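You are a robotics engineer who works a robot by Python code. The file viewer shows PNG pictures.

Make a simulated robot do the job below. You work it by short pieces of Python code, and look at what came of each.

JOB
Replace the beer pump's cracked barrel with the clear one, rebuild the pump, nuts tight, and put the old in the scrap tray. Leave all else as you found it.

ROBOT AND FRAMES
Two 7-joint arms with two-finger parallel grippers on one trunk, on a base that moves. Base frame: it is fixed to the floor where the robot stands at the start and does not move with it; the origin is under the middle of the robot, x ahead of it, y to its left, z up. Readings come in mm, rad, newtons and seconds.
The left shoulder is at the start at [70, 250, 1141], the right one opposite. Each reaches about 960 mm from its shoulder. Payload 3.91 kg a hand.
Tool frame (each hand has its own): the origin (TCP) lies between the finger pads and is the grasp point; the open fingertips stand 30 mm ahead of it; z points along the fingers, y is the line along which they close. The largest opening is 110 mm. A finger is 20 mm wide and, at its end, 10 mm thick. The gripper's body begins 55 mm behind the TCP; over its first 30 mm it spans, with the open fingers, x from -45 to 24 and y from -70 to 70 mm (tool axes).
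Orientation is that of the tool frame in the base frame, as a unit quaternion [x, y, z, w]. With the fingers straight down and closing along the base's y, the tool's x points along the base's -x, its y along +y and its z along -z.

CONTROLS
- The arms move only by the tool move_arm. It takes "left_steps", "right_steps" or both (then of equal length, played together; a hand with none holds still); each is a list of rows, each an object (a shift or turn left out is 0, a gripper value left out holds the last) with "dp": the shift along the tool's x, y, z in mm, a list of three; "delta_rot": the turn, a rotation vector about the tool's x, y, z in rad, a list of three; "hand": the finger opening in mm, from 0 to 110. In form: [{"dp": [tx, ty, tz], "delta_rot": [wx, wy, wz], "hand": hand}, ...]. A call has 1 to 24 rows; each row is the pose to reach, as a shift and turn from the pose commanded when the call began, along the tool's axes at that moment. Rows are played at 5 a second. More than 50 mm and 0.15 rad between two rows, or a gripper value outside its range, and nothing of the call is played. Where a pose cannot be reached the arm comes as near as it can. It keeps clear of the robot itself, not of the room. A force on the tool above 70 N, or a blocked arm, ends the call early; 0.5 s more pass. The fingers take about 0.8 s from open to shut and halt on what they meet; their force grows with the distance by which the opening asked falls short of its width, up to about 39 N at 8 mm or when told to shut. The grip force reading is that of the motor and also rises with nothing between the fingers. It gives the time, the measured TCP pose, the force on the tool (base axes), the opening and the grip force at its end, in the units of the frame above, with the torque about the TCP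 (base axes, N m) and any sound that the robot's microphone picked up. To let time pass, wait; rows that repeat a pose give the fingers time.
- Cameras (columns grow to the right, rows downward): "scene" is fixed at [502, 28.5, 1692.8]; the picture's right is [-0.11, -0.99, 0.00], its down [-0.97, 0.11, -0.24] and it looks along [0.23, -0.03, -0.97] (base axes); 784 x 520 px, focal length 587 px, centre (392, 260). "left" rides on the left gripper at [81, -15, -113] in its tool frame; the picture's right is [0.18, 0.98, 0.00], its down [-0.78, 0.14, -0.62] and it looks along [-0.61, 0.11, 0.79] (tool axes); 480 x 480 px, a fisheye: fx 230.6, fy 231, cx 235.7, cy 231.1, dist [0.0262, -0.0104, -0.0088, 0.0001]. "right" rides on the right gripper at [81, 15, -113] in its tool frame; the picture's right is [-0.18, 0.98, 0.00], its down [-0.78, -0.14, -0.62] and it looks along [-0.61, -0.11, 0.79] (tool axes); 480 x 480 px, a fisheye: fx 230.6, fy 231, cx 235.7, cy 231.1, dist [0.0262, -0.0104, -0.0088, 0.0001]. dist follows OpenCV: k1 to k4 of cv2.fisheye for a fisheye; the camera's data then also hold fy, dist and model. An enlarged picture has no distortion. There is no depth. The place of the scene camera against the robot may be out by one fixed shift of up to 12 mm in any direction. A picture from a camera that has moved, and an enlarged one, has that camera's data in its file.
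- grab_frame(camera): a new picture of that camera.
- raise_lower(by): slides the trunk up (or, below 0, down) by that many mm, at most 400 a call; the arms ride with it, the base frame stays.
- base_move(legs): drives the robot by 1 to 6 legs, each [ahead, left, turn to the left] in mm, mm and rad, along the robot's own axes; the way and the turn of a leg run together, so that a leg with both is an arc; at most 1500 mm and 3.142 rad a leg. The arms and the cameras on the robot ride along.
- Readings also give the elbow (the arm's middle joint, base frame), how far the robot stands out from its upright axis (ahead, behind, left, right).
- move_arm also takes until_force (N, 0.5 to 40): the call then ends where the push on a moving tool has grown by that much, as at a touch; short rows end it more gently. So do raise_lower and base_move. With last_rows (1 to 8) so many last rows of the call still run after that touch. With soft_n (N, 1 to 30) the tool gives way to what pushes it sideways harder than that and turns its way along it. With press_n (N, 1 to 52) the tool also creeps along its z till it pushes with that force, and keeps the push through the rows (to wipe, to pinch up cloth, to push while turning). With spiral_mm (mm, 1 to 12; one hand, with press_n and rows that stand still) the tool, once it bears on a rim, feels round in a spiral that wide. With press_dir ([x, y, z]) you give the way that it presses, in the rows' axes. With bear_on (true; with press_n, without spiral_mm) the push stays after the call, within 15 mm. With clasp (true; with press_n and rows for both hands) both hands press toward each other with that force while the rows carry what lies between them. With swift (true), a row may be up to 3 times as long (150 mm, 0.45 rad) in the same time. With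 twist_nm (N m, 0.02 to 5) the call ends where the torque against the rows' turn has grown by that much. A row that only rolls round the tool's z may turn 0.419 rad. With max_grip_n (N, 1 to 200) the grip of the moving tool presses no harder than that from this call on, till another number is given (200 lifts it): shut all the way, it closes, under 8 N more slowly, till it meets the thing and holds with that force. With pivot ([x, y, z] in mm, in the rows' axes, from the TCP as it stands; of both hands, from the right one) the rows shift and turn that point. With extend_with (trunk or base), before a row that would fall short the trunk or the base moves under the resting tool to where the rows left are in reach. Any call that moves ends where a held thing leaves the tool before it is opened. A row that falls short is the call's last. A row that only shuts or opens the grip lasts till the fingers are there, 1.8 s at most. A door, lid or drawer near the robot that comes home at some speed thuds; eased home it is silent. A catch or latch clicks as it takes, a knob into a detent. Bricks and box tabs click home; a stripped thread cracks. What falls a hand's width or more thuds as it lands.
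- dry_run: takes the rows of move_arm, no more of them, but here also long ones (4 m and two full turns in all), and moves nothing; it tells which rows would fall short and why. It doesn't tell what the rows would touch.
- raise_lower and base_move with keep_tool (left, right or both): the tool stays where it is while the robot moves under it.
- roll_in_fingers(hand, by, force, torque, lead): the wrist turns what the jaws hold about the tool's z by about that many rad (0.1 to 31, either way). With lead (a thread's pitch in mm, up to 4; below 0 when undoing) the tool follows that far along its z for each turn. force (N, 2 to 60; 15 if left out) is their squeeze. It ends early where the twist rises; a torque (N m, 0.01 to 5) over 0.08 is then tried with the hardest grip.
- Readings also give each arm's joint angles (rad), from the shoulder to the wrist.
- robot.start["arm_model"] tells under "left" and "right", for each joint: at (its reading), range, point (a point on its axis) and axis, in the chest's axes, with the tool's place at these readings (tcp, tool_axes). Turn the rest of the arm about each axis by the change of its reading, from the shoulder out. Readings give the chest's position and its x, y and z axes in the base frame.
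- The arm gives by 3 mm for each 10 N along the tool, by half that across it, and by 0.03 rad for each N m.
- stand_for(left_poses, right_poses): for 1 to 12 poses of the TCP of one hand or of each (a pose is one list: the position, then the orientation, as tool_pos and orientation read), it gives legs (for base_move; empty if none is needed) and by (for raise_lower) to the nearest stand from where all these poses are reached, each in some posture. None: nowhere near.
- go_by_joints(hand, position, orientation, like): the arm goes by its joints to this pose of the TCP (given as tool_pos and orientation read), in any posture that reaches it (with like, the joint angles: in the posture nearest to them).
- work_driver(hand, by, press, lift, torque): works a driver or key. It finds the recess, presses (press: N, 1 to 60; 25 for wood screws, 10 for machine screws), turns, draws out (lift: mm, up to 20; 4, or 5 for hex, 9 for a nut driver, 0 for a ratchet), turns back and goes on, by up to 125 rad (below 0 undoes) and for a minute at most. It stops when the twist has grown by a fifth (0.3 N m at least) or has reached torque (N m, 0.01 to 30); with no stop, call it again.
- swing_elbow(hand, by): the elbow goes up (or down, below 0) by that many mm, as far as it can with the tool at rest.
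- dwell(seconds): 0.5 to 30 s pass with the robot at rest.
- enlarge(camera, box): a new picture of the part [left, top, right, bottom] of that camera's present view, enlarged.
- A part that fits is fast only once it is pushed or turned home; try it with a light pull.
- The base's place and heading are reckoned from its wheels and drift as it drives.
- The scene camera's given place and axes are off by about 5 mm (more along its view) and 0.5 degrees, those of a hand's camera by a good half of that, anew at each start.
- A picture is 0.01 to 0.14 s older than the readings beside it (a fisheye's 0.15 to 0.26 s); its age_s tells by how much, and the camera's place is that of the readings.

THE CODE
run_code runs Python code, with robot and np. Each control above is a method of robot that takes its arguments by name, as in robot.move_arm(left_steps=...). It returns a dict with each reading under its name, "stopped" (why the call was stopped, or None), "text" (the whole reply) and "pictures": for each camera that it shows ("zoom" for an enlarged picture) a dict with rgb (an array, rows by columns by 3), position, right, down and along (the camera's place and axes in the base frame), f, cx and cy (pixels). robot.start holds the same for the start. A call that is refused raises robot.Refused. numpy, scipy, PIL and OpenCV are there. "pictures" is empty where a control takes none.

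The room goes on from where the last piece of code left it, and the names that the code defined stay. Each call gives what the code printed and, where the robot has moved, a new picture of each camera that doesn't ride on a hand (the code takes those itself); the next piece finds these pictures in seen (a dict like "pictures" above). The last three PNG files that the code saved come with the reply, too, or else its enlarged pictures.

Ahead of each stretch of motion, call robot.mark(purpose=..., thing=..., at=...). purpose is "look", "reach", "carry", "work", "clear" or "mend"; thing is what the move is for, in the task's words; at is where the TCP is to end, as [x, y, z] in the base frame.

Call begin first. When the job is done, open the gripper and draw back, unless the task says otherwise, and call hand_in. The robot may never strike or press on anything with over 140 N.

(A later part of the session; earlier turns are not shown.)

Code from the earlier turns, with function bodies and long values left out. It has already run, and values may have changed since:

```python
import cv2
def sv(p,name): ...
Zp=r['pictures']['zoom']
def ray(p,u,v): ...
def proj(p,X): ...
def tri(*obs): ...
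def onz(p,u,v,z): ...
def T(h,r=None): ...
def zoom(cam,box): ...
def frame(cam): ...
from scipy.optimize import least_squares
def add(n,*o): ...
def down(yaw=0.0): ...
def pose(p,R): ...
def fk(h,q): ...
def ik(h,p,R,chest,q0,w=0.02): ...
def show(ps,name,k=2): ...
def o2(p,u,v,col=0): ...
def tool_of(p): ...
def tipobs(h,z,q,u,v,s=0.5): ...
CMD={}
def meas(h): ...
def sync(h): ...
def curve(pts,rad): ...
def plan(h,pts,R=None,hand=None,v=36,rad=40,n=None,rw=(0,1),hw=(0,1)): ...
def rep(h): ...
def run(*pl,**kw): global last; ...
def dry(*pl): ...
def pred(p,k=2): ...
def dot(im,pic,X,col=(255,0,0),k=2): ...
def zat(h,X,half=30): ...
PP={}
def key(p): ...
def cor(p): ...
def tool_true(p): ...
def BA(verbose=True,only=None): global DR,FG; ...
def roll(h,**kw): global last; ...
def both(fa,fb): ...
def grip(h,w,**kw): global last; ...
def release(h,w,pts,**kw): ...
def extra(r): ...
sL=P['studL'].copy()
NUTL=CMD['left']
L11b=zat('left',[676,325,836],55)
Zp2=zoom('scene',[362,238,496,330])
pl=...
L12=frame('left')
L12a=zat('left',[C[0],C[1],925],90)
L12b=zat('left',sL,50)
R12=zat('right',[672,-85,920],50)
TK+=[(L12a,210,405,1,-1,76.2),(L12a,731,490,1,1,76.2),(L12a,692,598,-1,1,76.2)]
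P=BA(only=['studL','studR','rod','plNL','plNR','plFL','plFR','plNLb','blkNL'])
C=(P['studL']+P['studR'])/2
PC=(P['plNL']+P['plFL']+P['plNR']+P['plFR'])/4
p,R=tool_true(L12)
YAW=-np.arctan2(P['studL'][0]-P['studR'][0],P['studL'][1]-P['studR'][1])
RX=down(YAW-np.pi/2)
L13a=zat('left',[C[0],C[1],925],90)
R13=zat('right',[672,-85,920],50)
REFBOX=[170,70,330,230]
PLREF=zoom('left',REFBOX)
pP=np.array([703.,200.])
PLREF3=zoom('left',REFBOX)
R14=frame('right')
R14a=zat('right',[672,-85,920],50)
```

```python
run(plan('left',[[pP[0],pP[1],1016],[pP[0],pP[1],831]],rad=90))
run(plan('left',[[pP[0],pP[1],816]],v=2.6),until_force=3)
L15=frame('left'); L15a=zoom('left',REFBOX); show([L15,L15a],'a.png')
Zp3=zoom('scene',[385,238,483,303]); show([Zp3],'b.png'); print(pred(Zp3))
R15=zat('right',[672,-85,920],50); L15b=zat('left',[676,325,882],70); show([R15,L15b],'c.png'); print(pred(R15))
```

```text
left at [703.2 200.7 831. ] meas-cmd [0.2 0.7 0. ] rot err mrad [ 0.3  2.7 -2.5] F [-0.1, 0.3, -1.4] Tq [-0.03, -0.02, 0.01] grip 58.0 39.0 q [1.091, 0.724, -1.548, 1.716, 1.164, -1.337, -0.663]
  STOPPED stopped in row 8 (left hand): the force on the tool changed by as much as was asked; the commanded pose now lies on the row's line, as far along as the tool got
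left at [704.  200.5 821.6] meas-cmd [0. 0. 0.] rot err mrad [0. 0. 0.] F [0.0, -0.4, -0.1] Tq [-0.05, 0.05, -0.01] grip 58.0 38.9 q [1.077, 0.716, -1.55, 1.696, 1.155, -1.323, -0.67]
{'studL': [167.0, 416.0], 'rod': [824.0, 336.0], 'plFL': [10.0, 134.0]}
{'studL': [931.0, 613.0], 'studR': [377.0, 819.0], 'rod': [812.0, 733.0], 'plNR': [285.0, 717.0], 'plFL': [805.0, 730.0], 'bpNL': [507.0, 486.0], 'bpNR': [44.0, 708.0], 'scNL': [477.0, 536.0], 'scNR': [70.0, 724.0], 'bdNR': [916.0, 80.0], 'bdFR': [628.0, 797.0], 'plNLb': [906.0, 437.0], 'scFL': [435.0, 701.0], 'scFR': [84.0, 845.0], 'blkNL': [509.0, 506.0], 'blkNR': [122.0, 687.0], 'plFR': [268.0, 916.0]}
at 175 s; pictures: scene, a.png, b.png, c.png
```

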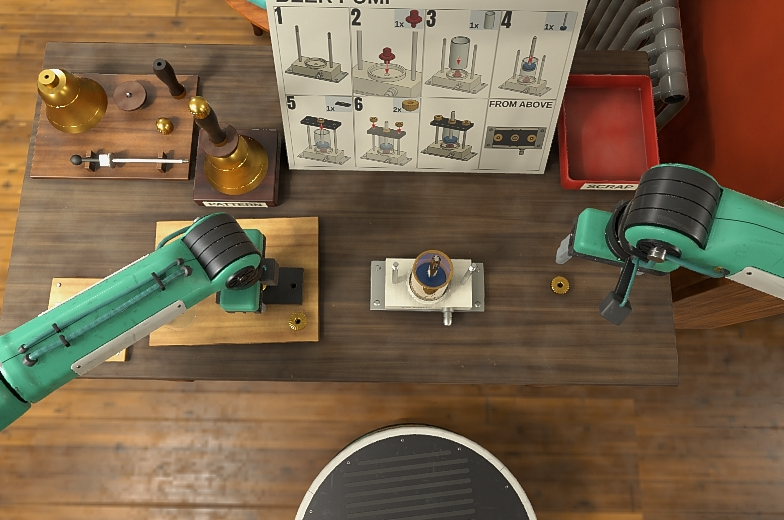

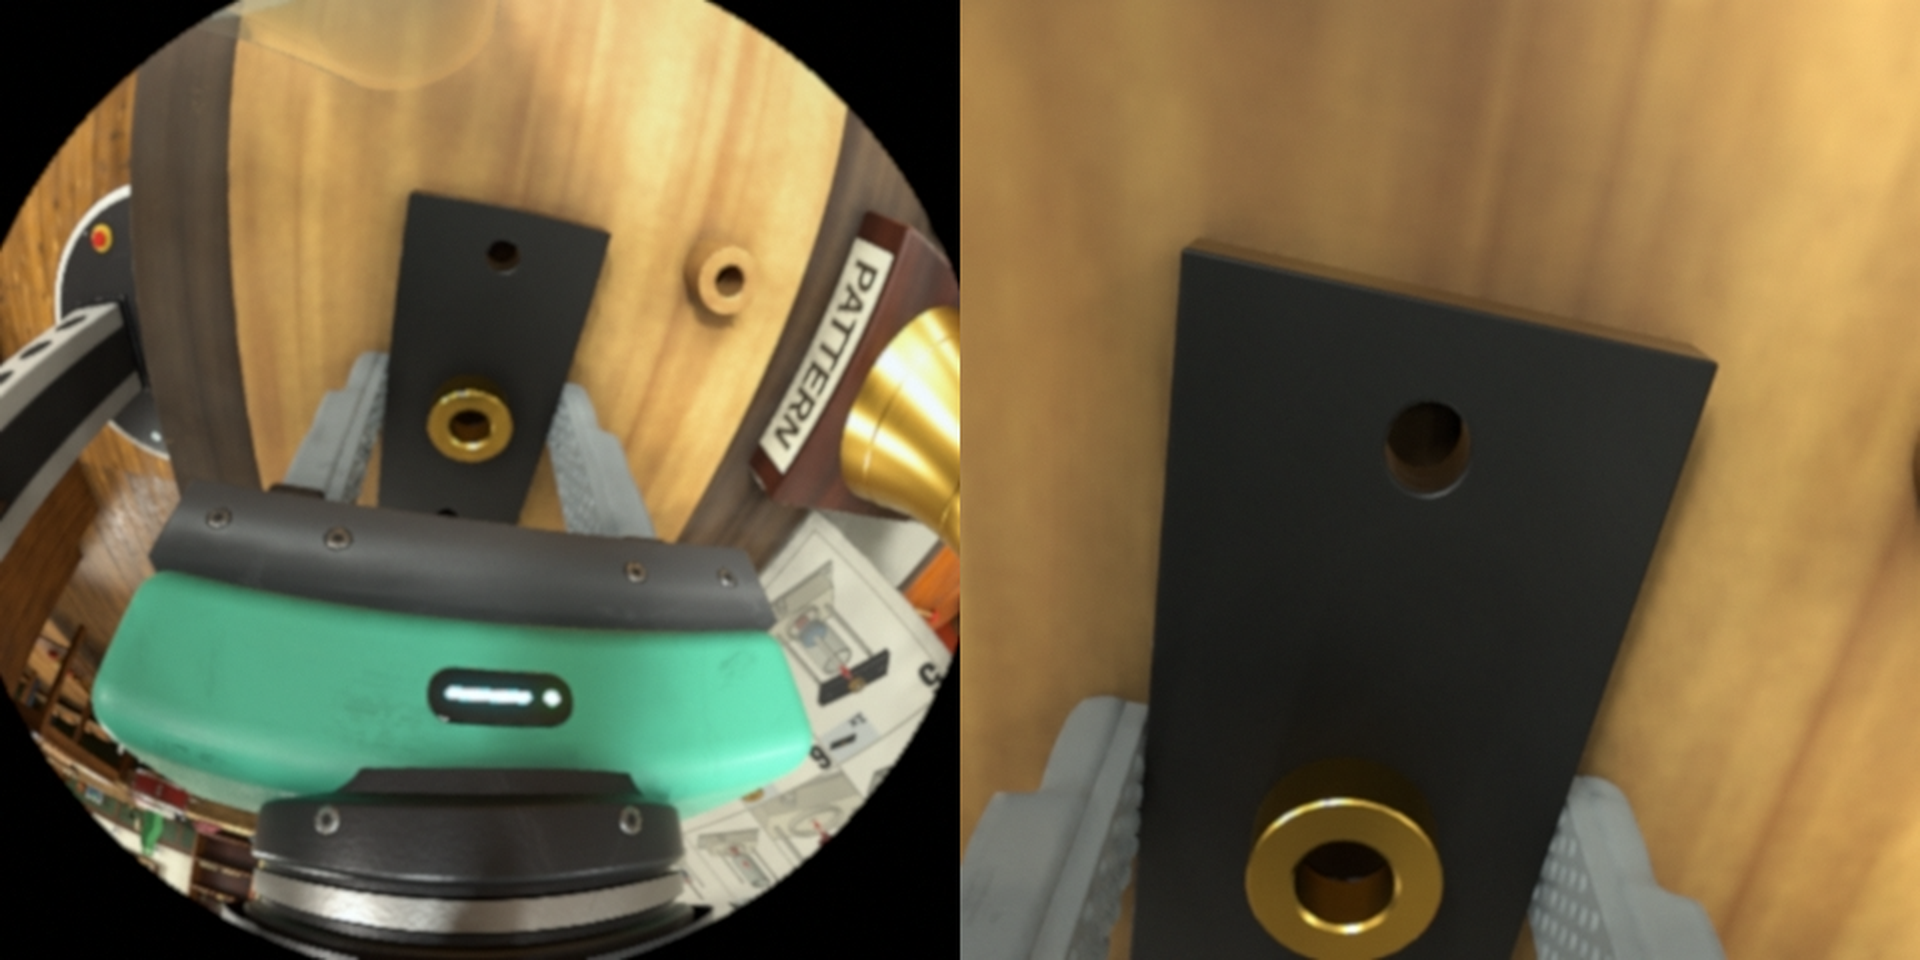

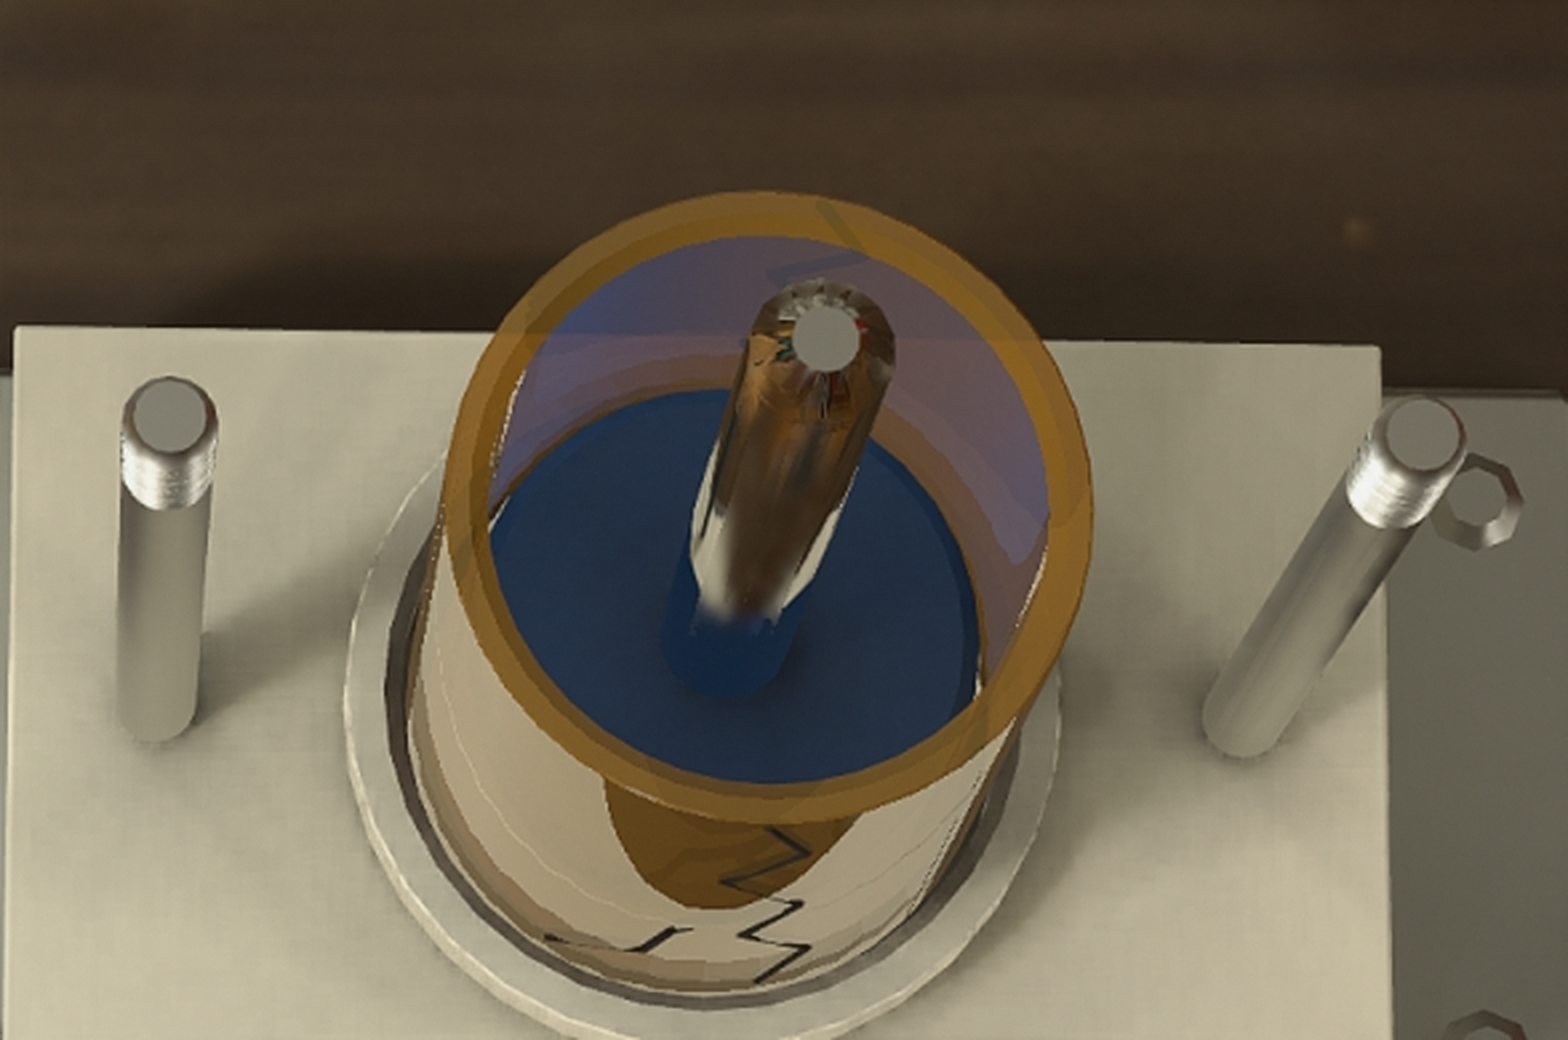

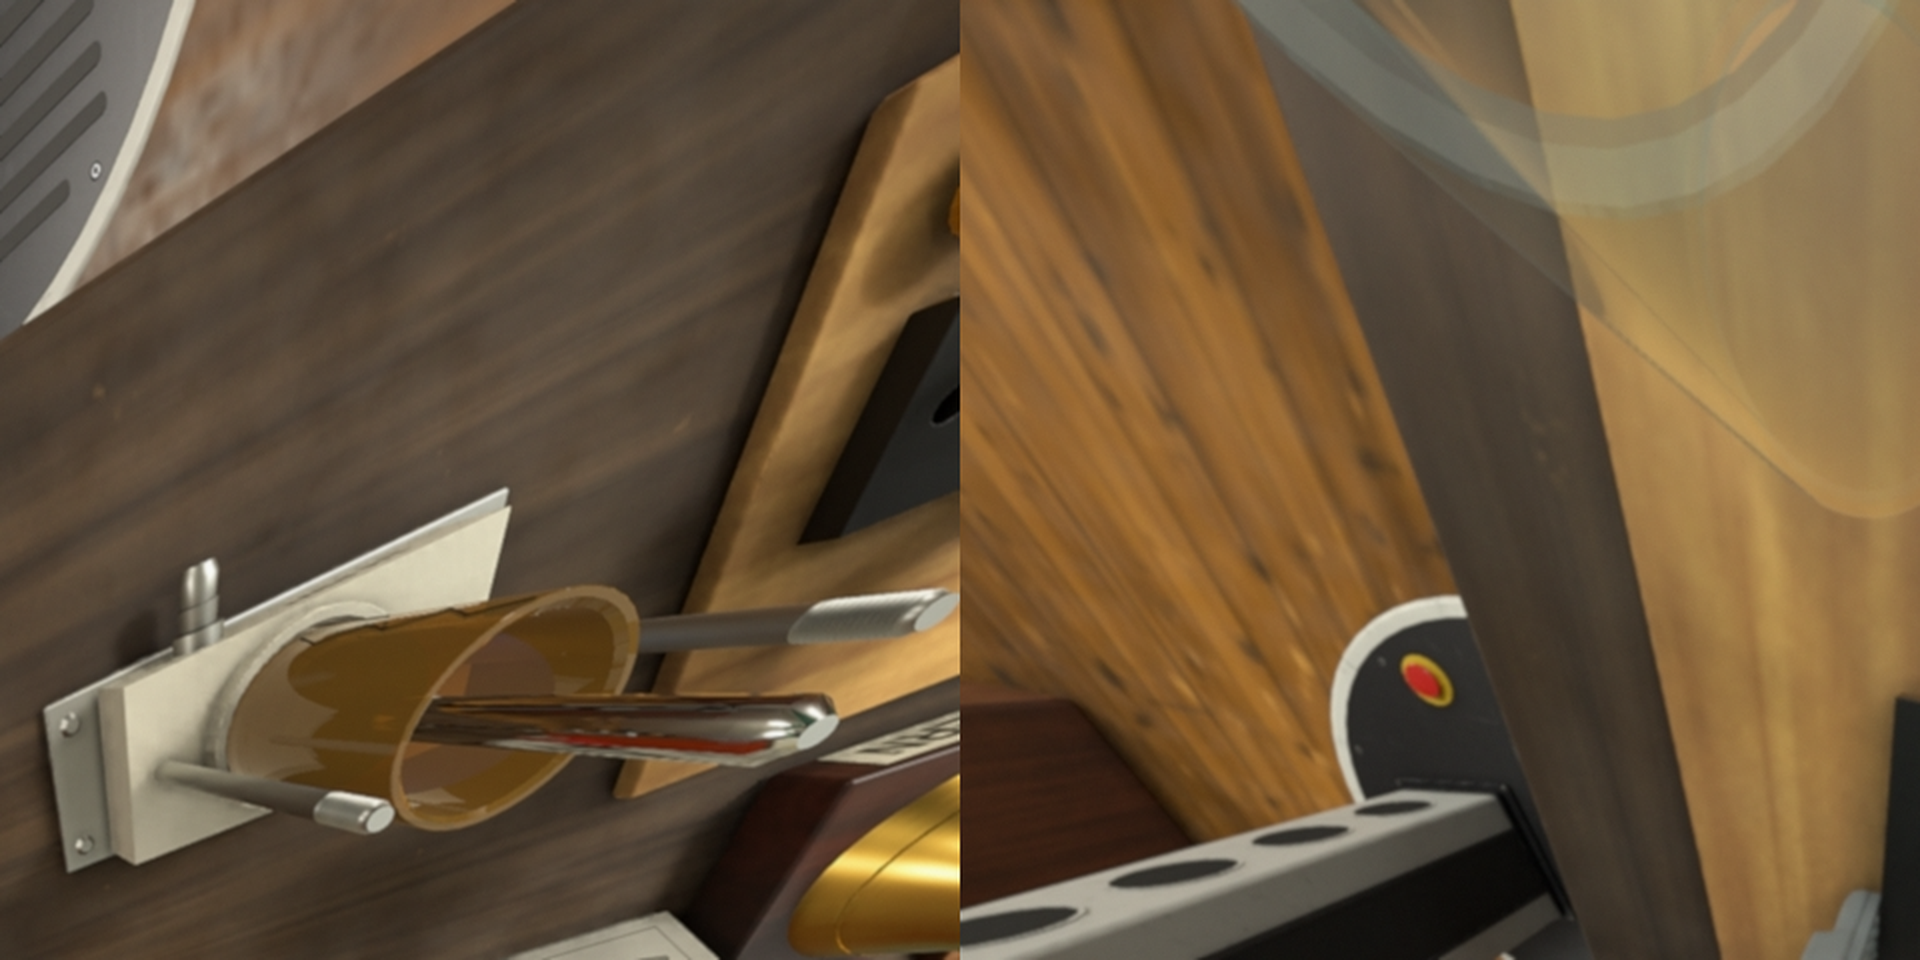

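```python
PLATE_DN=CMD['left']
rod=P['rod']
robot.mark(purpose='reach',thing='piston of the beer pump',at=[float(rod[0]),float(rod[1]),948.])
pl=release('left',72,[[PLATE_DN[0][0],PLATE_DN[0][1],1005],[rod[0],rod[1],1015],[rod[0],rod[1],962]],R=RX,hand=34,hw=(0.2,0.7),rad=[110,45],rw=(0.1,0.8),v=40)
print(len(pl['rows'])); run(pl)
L16=frame('left'); L16a=zat('left',[C[0],C[1],935],80); L16b=zoom('left',REFBOX); show([L16a,L16b],'a.png'); print(pred(L16a)); print(pred(L16b))
```

```text
17
left at [674.8 -60.1 961. ] meas-cmd [-1.  -0.2 -1. ] rot err mrad [ 0.4 -0.8 -2.4] F [-0.3, -0.2, 0.4] Tq [0.0, -0.01, 0.04] grip 35.7 0.0 q [1.272, 0.192, -1.499, 1.649, 1.276, -1.604, -0.257]
{'studL': [572.0, 79.0], 'studR': [420.0, 803.0], 'rod': [484.0, 657.0], 'plNR': [246.0, 762.0], 'bpNR': [276.0, 486.0], 'scNR': [320.0, 462.0], 'scFR': [527.0, 501.0], 'blkNR': [275.0, 464.0], 'plFR': [572.0, 810.0]}
{'studL': [476.0, 432.0], 'rod': [398.0, 944.0], 'plNL': [258.0, 227.0], 'plFL': [716.0, 326.0], 'bpNL': [282.0, 23.0], 'bpNR': [214.0, 792.0], 'scNL': [328.0, 99.0], 'scNR': [253.0, 771.0], 'plNLb': [268.0, 218.0], 'scFL': [589.0, 159.0], 'scFR': [436.0, 806.0], 'blkNL': [267.0, 173.0], 'blkNR': [213.0, 773.0]}
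at 179 s; pictures: scene, a.png
```

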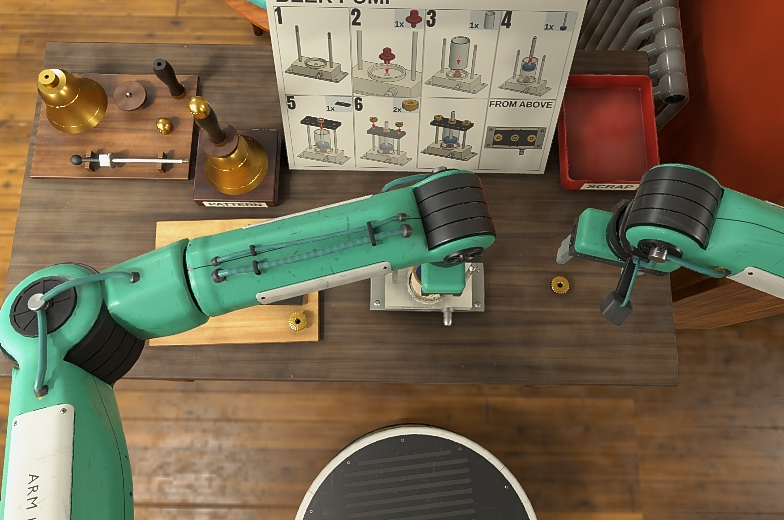

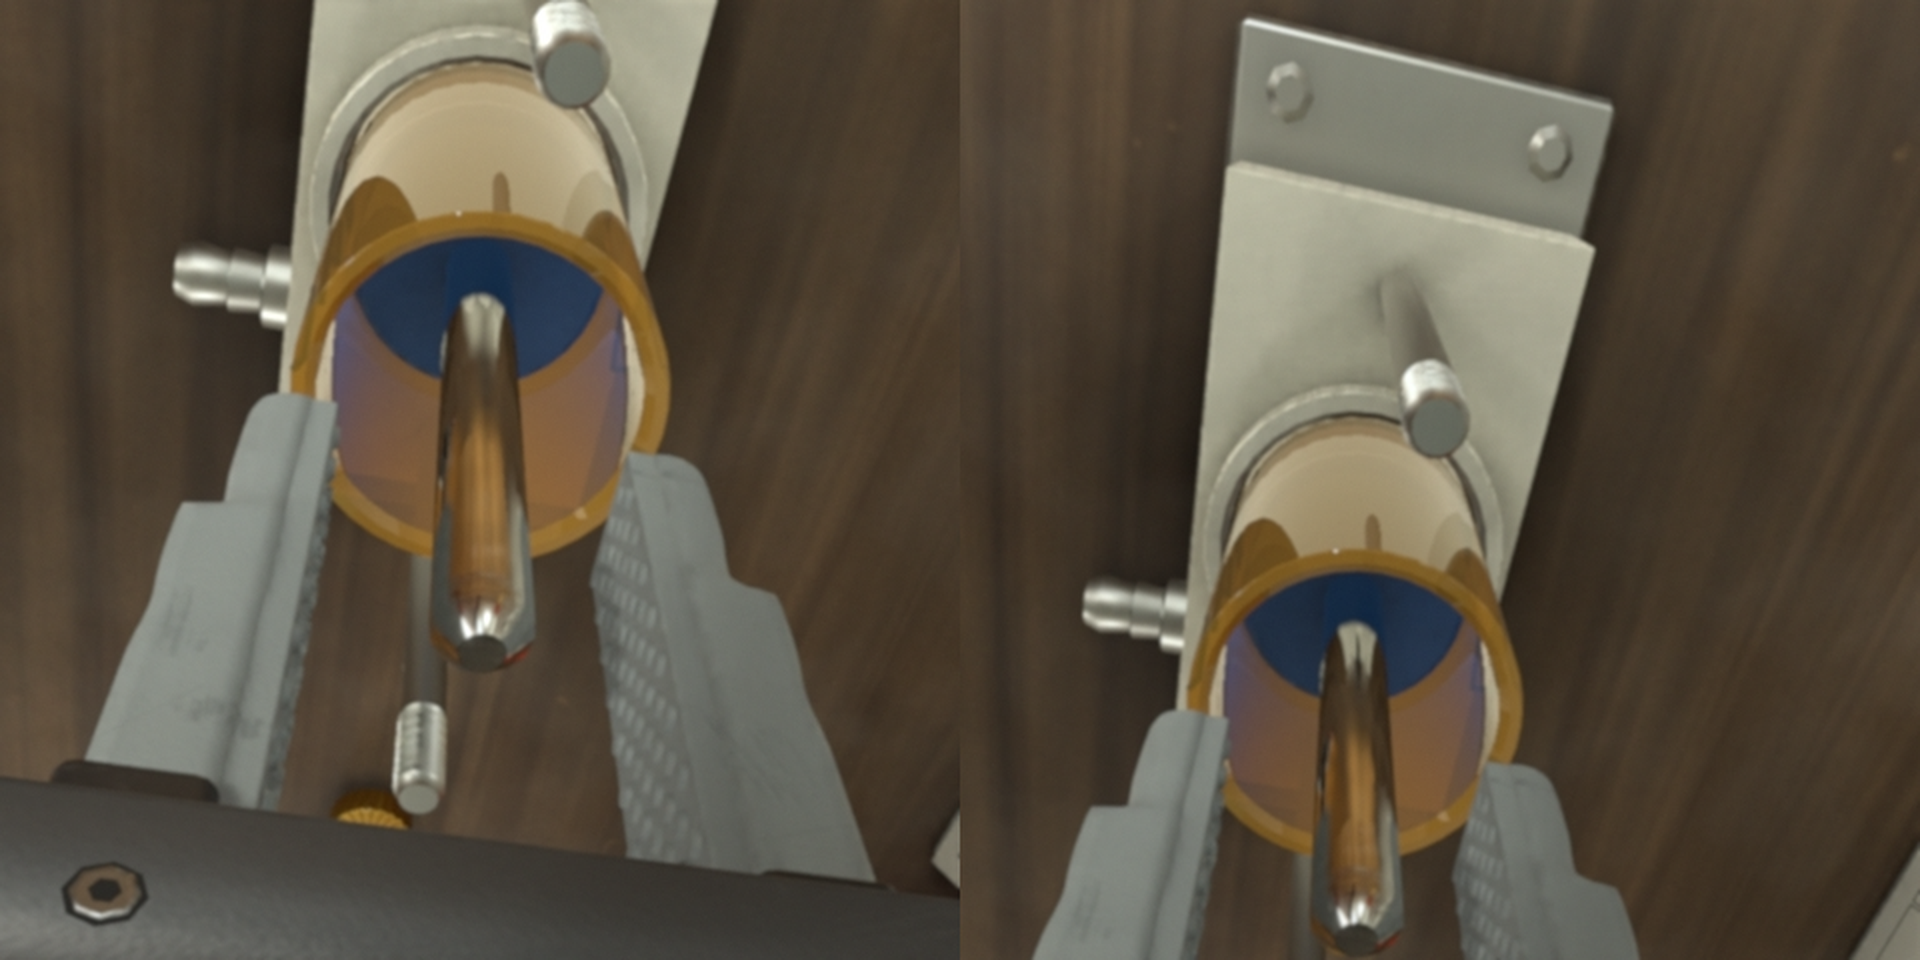

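```python
def locate(obs,sig=(1.0,0.002)):
    pic=obs[0][1][0]; k=key(pic)
    def res(d):
        PP[k]=d; out=[d[:3]/sig[0],d[3:]/sig[1]]
        for n,(p,u,v) in obs:
            o,dd=ray(cor(p),u,v); w=(P[n] if isinstance(n,str) else n)-o; out.append((w-dd*(w@dd))/np.hypot(0.2,np.linalg.norm(w)/p['f']))
        return np.concatenate(out)
    s=least_squares(res,np.zeros(6),x_scale=[1,1,1,.002,.002,.002]); r=res(s.x)
    print('locate',s.x[:3],1000*s.x[3:],'res',np.linalg.norm(r[6:].reshape(-1,3),axis=1))
    return tool_true(pic)
p,R=locate([('studL',o2(L16a,573,73)),('studR',o2(L16a,419,797)),('rod',o2(L16a,483,652)),('scNL',o2(L16b,1288,92,1)),('scFL',o2(L16b,1550,152,1)),('blkNL',o2(L16b,1227,167,1))])
print(p,1000*(R*RX.inv()).as_rotvec(),R.inv().apply(rod-p))
CMD['left']=(p,R)
run(plan('left',[[rod[0],rod[1],948]],RX,hand=22,v=8))
grip('left',0)
PIST_ON=CMD['left']; PIREF=zoom('left',[160,110,320,270])
pS=np.array([772.,145.])
robot.mark(purpose='work',thing='piston of the beer pump',at=[float(rod[0]),float(rod[1]),1070.])
run(plan('left',[CMD['left'][0]+[0,0,14]],v=4),until_force=20)
L17a=zoom('left',[160,110,320,270]); show([PIREF,L17a],'a.png')
R17=zat('right',[672,-85,920],50); show([R15,R17],'b.png')
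```

```text
locate [ 0.1 -0.5  0.1] [-1.5  0.1  0.4] res [0.6 0.5 0.2 0.3 0.4 0.2]
[674.4 -60.6 961.2] [-0.9 -1.1 -2. ] [ 0.8  1.3 -5.4]
left at [675.4 -59.3 948.5] meas-cmd [-0.4  0.6  0.5] rot err mrad [ 0.4 -0.9  0.3] F [0.4, -0.1, 0.8] Tq [-0.04, -0.01, -0.03] grip 21.6 0.0 q [1.258, 0.192, -1.51, 1.635, 1.26, -1.588, -0.267]
  >> left_mean force : [-0.26, 0.07, 0.08]
  >> right_mean force : [-0.25, 0.03, 0.15]
left at [676.4 -58.5 947.9] meas-cmd [ 0.6  1.4 -0.1] rot err mrad [ 2.   2.  -1.3] F [-0.5, 0.5, 0.5] Tq [0.02, 0.04, 0.02] grip 11.2 39.0 q [1.257, 0.192, -1.511, 1.632, 1.26, -1.588, -0.269]
left at [676.2 -58.4 961.3] meas-cmd [ 0.4  1.5 -0.7] rot err mrad [ 0.8  1.  -1. ] F [-0.2, 0.0, -0.8] Tq [-0.01, -0.01, 0.01] grip 11.4 39.4 q [1.272, 0.192, -1.496, 1.646, 1.278, -1.609, -0.262]
at 182 s; pictures: scene, a.png, b.png
```

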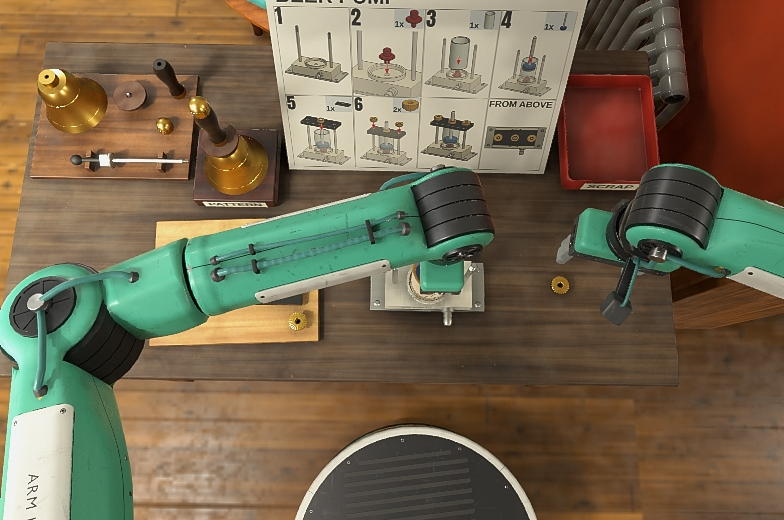

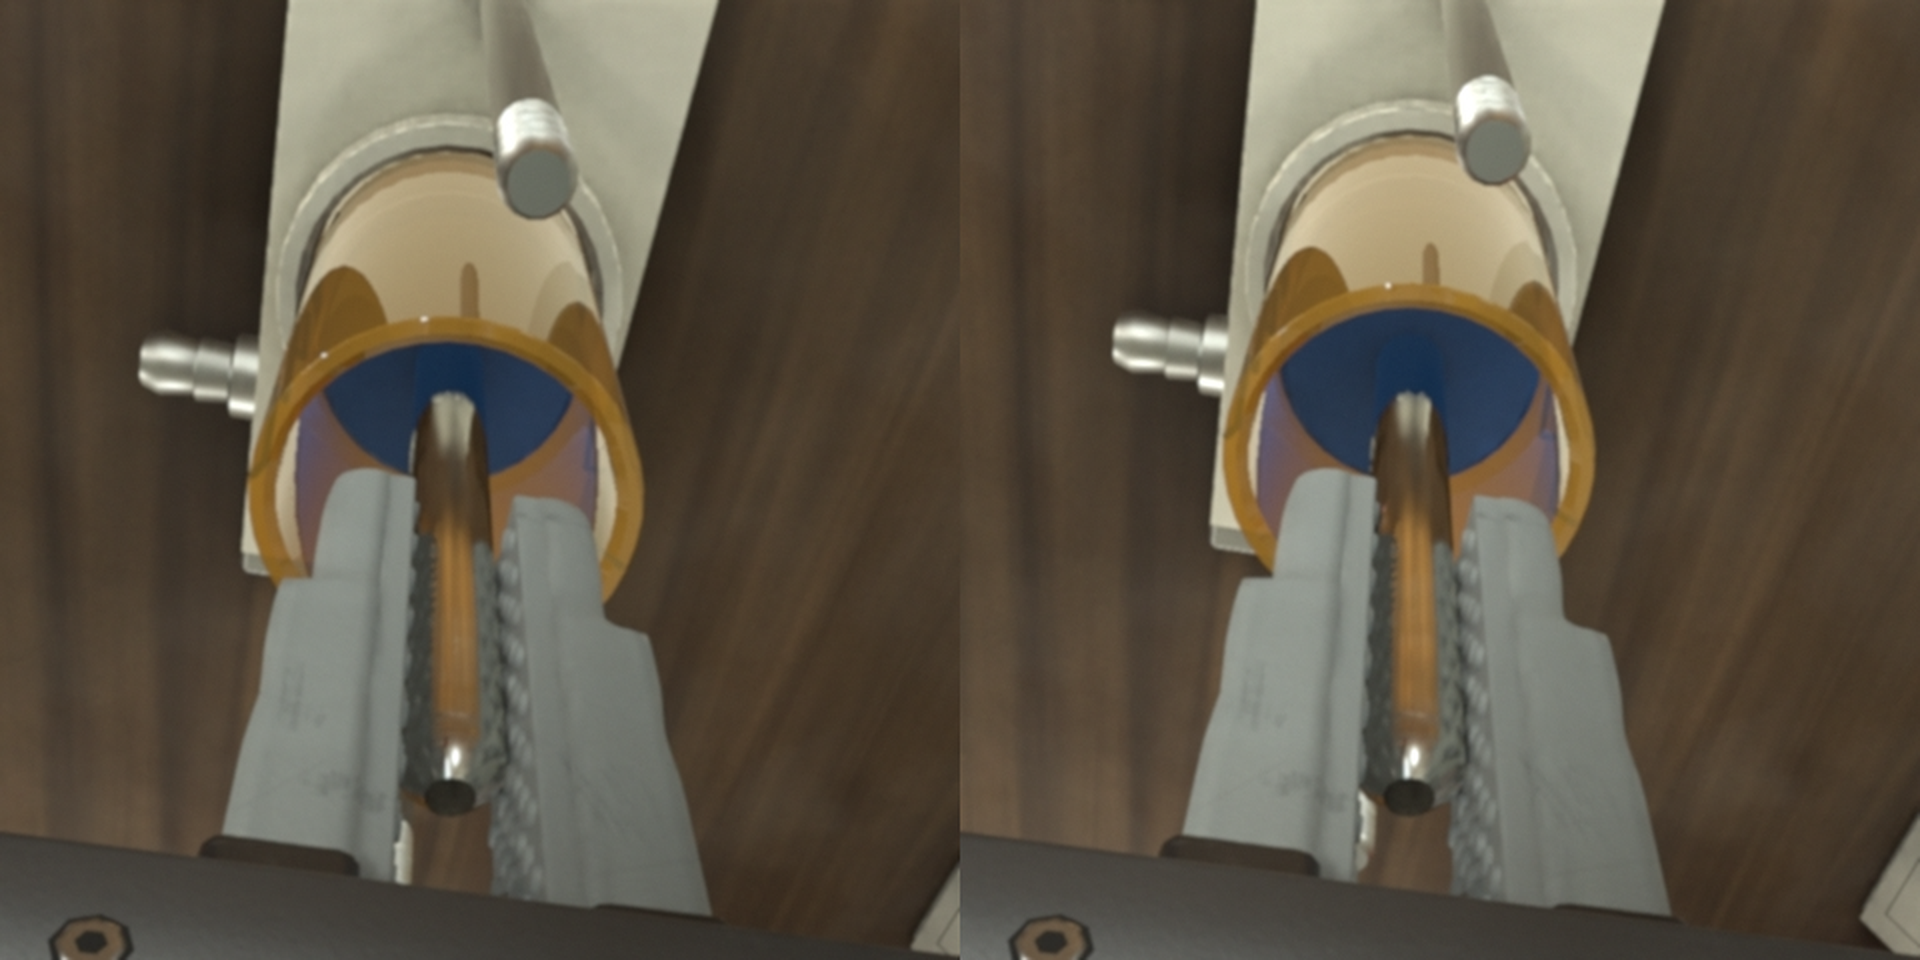

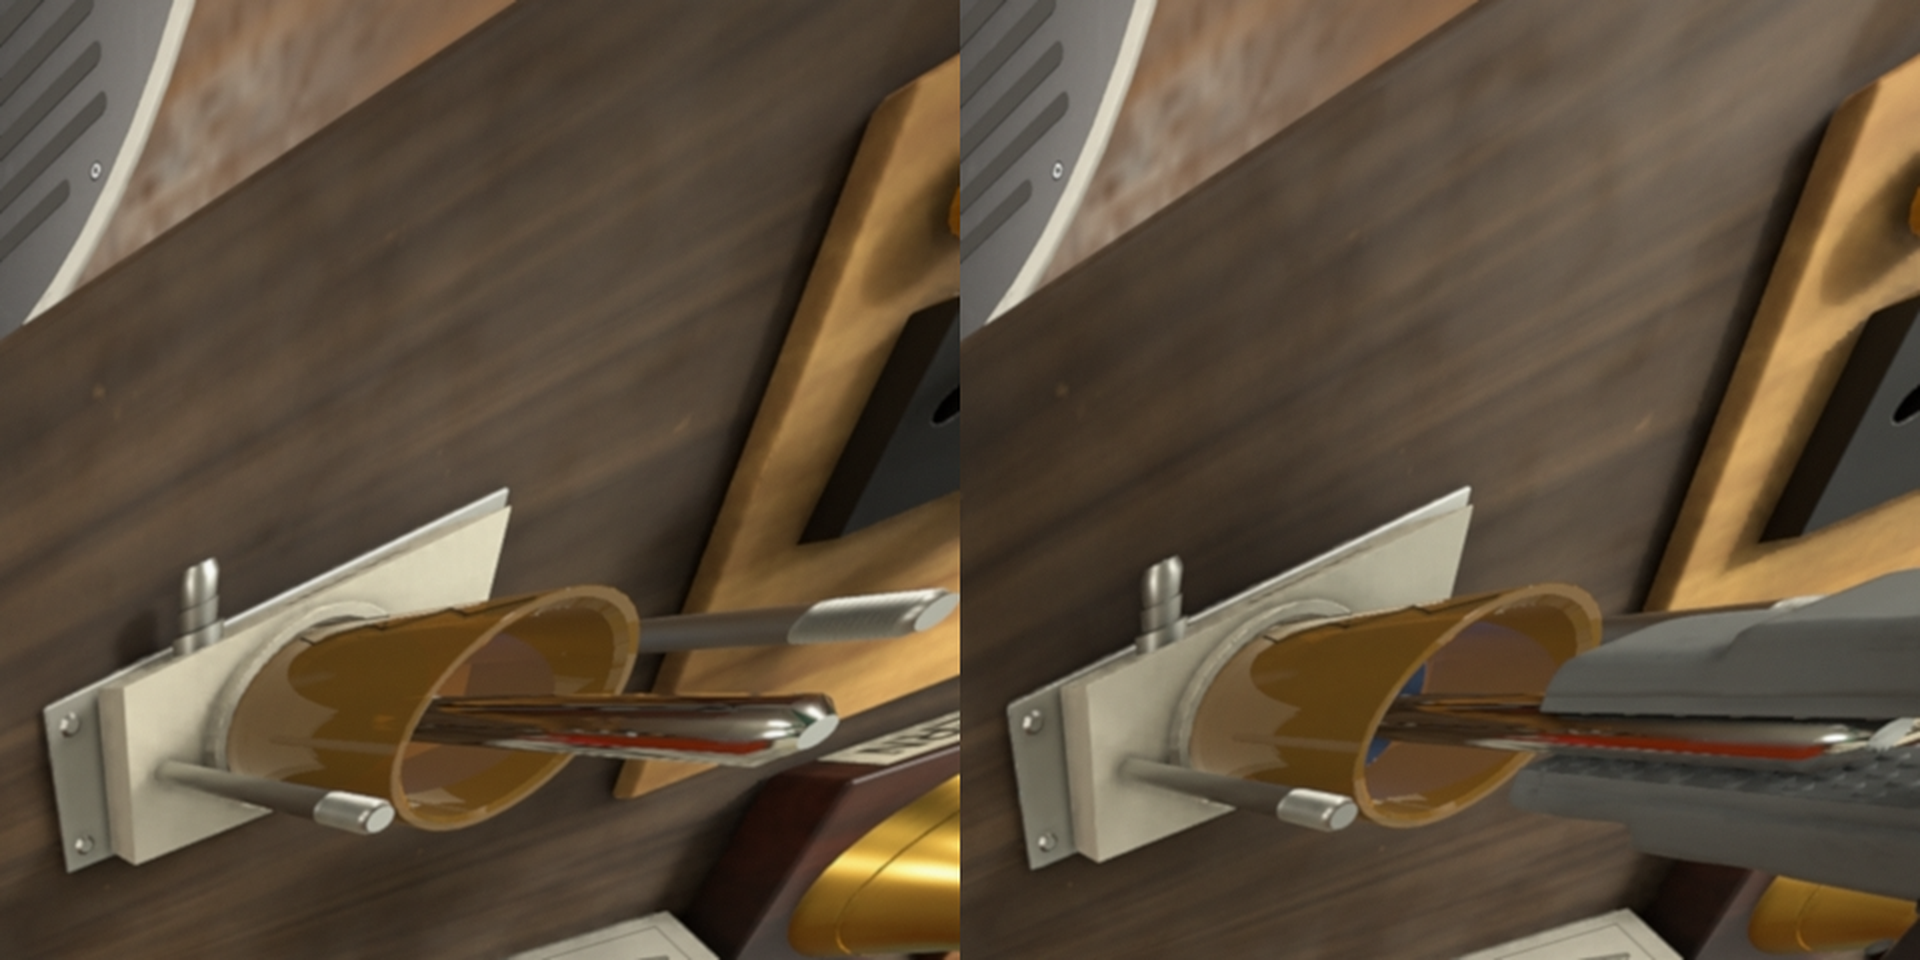

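```python
p0=CMD['left'][0]
run(plan('left',[[p0[0],p0[1],1072]],v=16),until_force=15)
L18=frame('left'); L18a=zoom('left',[160,110,320,270]); show([L18,L18a],'a.png')
R18=frame('right'); R18a=zat('right',[672,-85,920],50); show([R18,R18a],'b.png')
```

```text
left at [ 675.7  -59.3 1073. ] meas-cmd [-0.   0.6  1. ] rot err mrad [2.3 1.1 1.1] F [0.5, 0.1, -1.0] Tq [-0.02, 0.0, 0.03] grip 11.4 39.0 q [1.414, 0.182, -1.381, 1.684, 1.429, -1.747, -0.225]
at 187 s; pictures: scene, a.png, b.png
```

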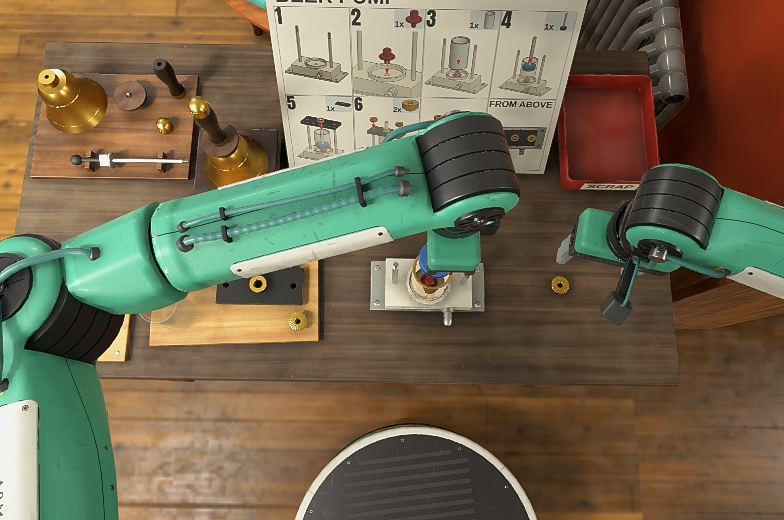

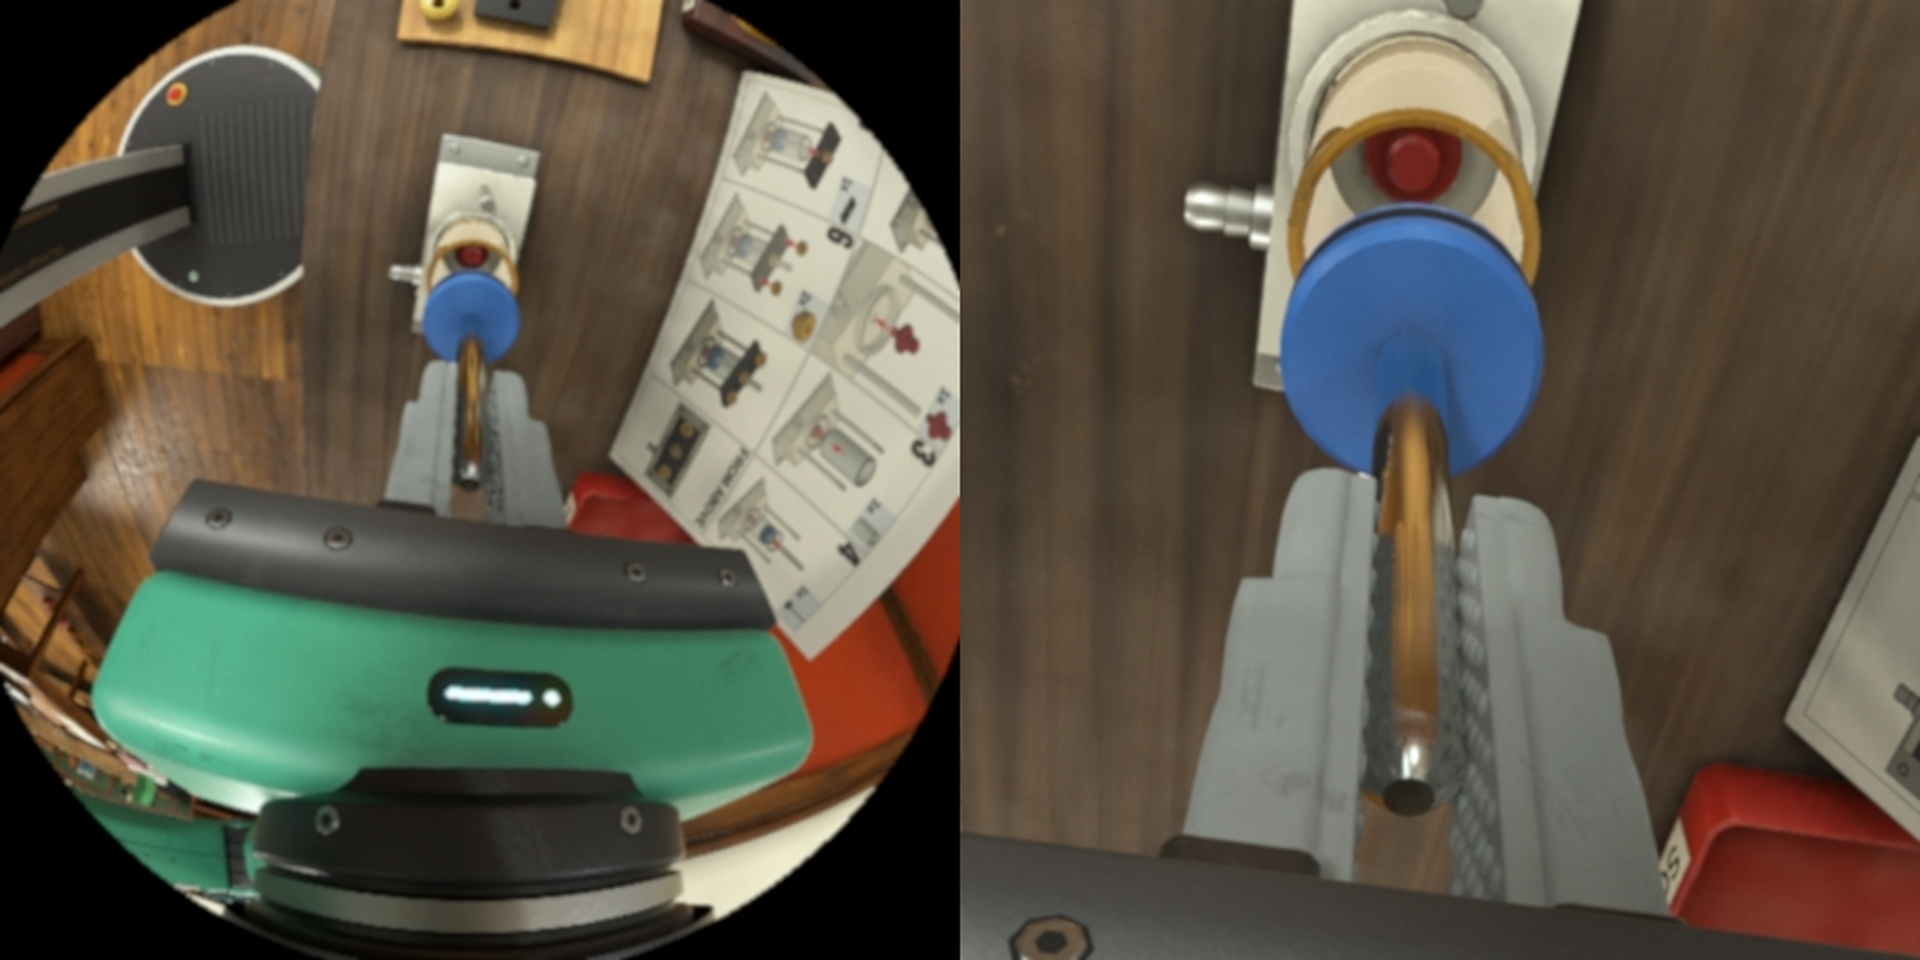

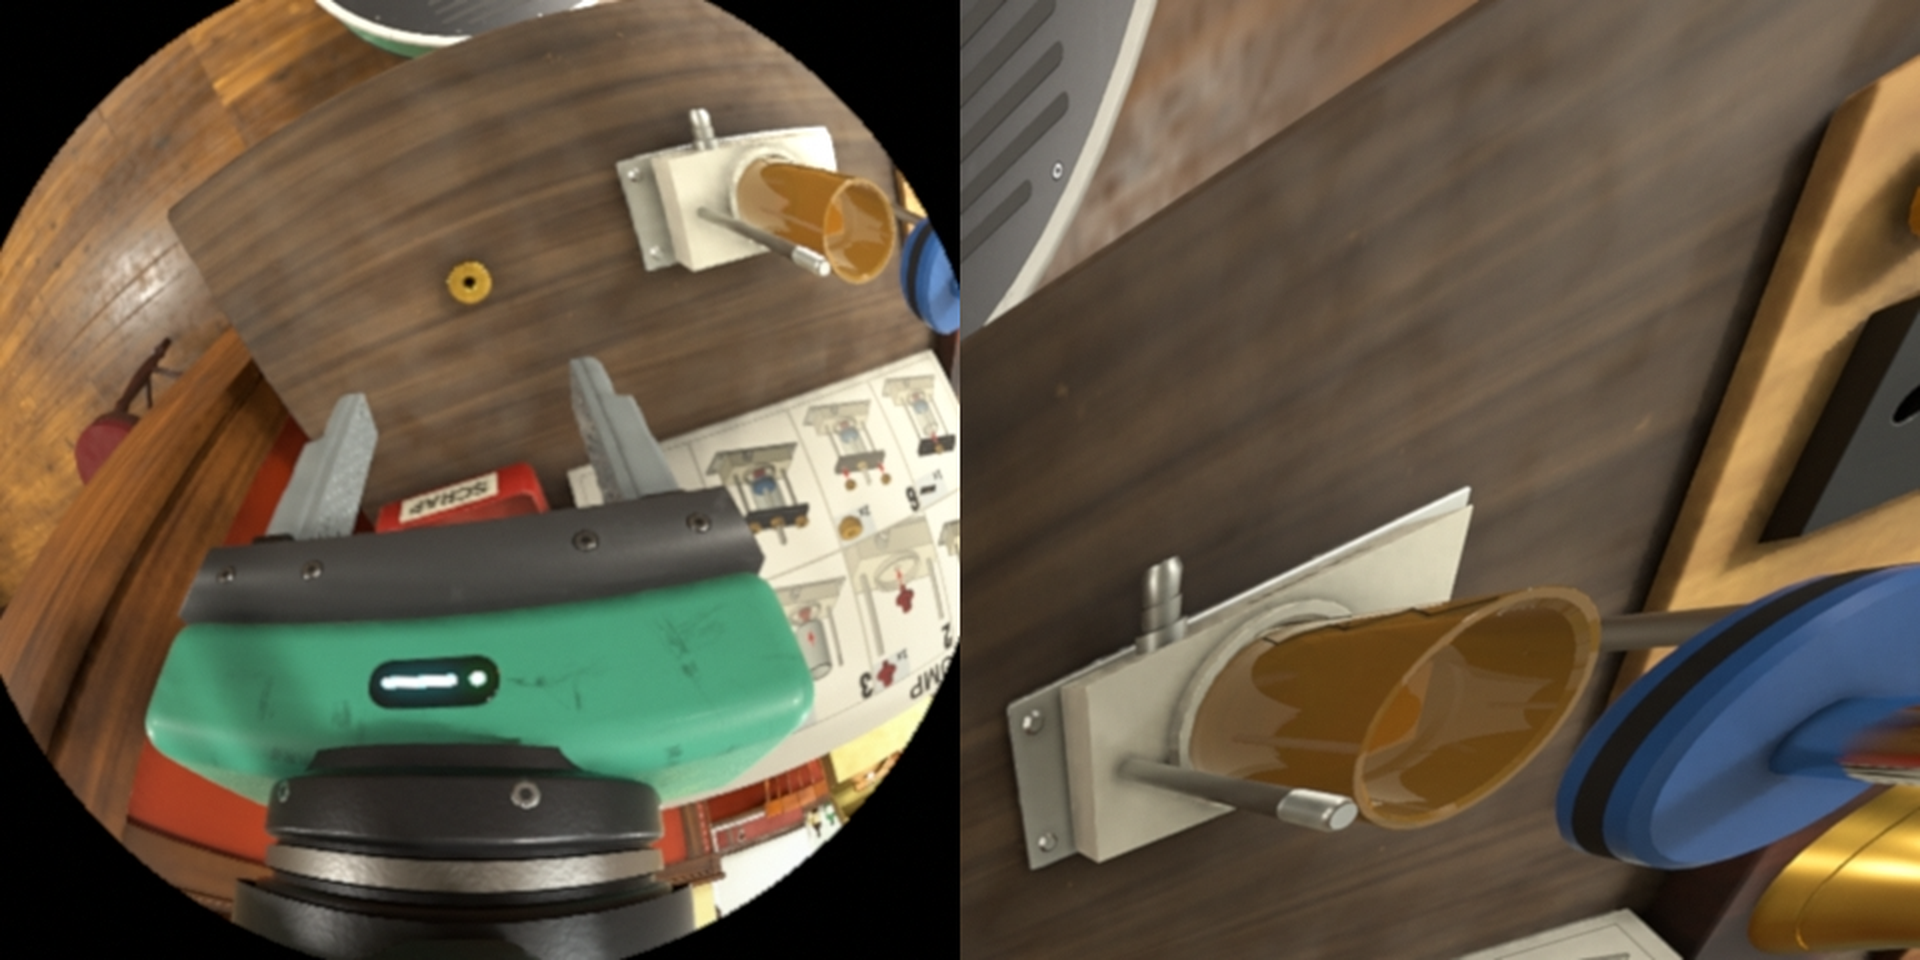

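```python
def circ(im,pic,c,r,col=(0,255,0),k=2,R=None,n=48):
    q=cor(pic)
    for a in np.linspace(0,2*np.pi,n,endpoint=False):
        d=np.array([r*np.cos(a),r*np.sin(a),0]); d=d if R is None else R.apply(d)
        u=(proj(q,np.array(c)+d)+0.25)*k
        if np.abs(u).max()<5000: cv2.circle(im,(int(round(u[0])),int(round(u[1]))),1,col,-1)
def big(p): return cv2.resize(p['rgb'],None,fx=2,fy=2,interpolation=cv2.INTER_CUBIC)
o,d=ray(cor(R18a),*o2(R18a,1566,775,1)[1:])
for t in np.arange(150,260,0.25):
    X=o+t*d
    if np.hypot(*(X-C)[:2])<23: print('piston bottom z',X); break
PB=1072-X[2]; print('below TCP',PB)
c=cor(Zp3); print('barrel OD',np.linalg.norm(onz(c,441/2,505/2,906)-onz(c,1094/2,505/2,906)),onz(c,767.5/2,507/2,906))
robot.mark(purpose='carry',thing='piston of the beer pump',at=[772.,145.,float(790.5+PB)])
if 105<PB<128:
    a,b=both(lambda n:plan('left',[[pS[0],pS[1],1072],[pS[0],pS[1],790.5+PB+12]],rad=85,n=n),
             lambda n:plan('right',[[C[0],C[1],992],[C[0],C[1],945]],RX,hand=78,rad=40,n=n,rw=(0,0.85)))
    print(len(a['rows']),(a['ps']-b['ps'])[:,1]); run(a,b)
    run(plan('left',[[pS[0],pS[1],790.5+PB-8]],v=2.6),until_force=3)
    L19=frame('left'); L19a=zoom('left',[160,110,320,270]); show([L19,L19a],'a.png')
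    R19=frame('right'); R19a=zoom('right',[150,70,310,230]); show([R19,R19a],'b.png'); print(pred(R19a))
```

```text
piston bottom z [671.3 -82.5 955.5]
below TCP 116.48090505301298
barrel OD 55.97827990662651 [675.2 -59.7 906. ]
16 [206.3 208.5 212.2 217.3 223.8 230.8 237.8 244.6 248.4 243.7 228.9 212.6
 206.2 205.  204.9 204.9]
left at [772.3 146.1 919.5] meas-cmd [0.3 1.1 0.5] rot err mrad [ 1.7  1.3 -1.1] F [-0.3, -0.2, -1.5] Tq [-0.01, -0.01, 0.01] grip 11.4 39.0 q [1.223, 0.562, -1.454, 1.573, 1.274, -1.501, -0.695]
right at [675.4 -60.1 944.7] meas-cmd [-0.2 -0.1 -0.3] rot err mrad [ 1.3 -4.7  0.2] F [-0.9, -0.2, 0.2] Tq [-0.01, -0.01, -0.03] grip 77.4 0.2 q [1.161, 0.469, -1.4, 1.836, -1.936, 1.639, -0.122]
  STOPPED stopped in row 9 (left hand): the force on the tool changed by as much as was asked; the commanded pose now lies on the row's line, as far along as the tool got
left at [772.1 146.9 906.2] meas-cmd [0. 0. 0.] rot err mrad [0. 0. 0.] F [-0.4, -0.7, -0.4] Tq [-0.04, -0.01, 0.02] grip 11.4 39.3 q [1.206, 0.557, -1.459, 1.555, 1.26, -1.482, -0.703]
{'studL': [421.0, 501.0], 'plNL': [167.0, 380.0], 'plFL': [654.0, 282.0], 'bpNL': [242.0, 130.0], 'bpNR': [436.0, 866.0], 'scNL': [306.0, 181.0], 'scNR': [464.0, 835.0], 'plNLb': [190.0, 360.0], 'scFL': [579.0, 121.0], 'scFR': [655.0, 812.0], 'blkNL': [262.0, 281.0], 'blkNR': [416.0, 854.0]}
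at 194 s; pictures: scene, a.png, b.png
```

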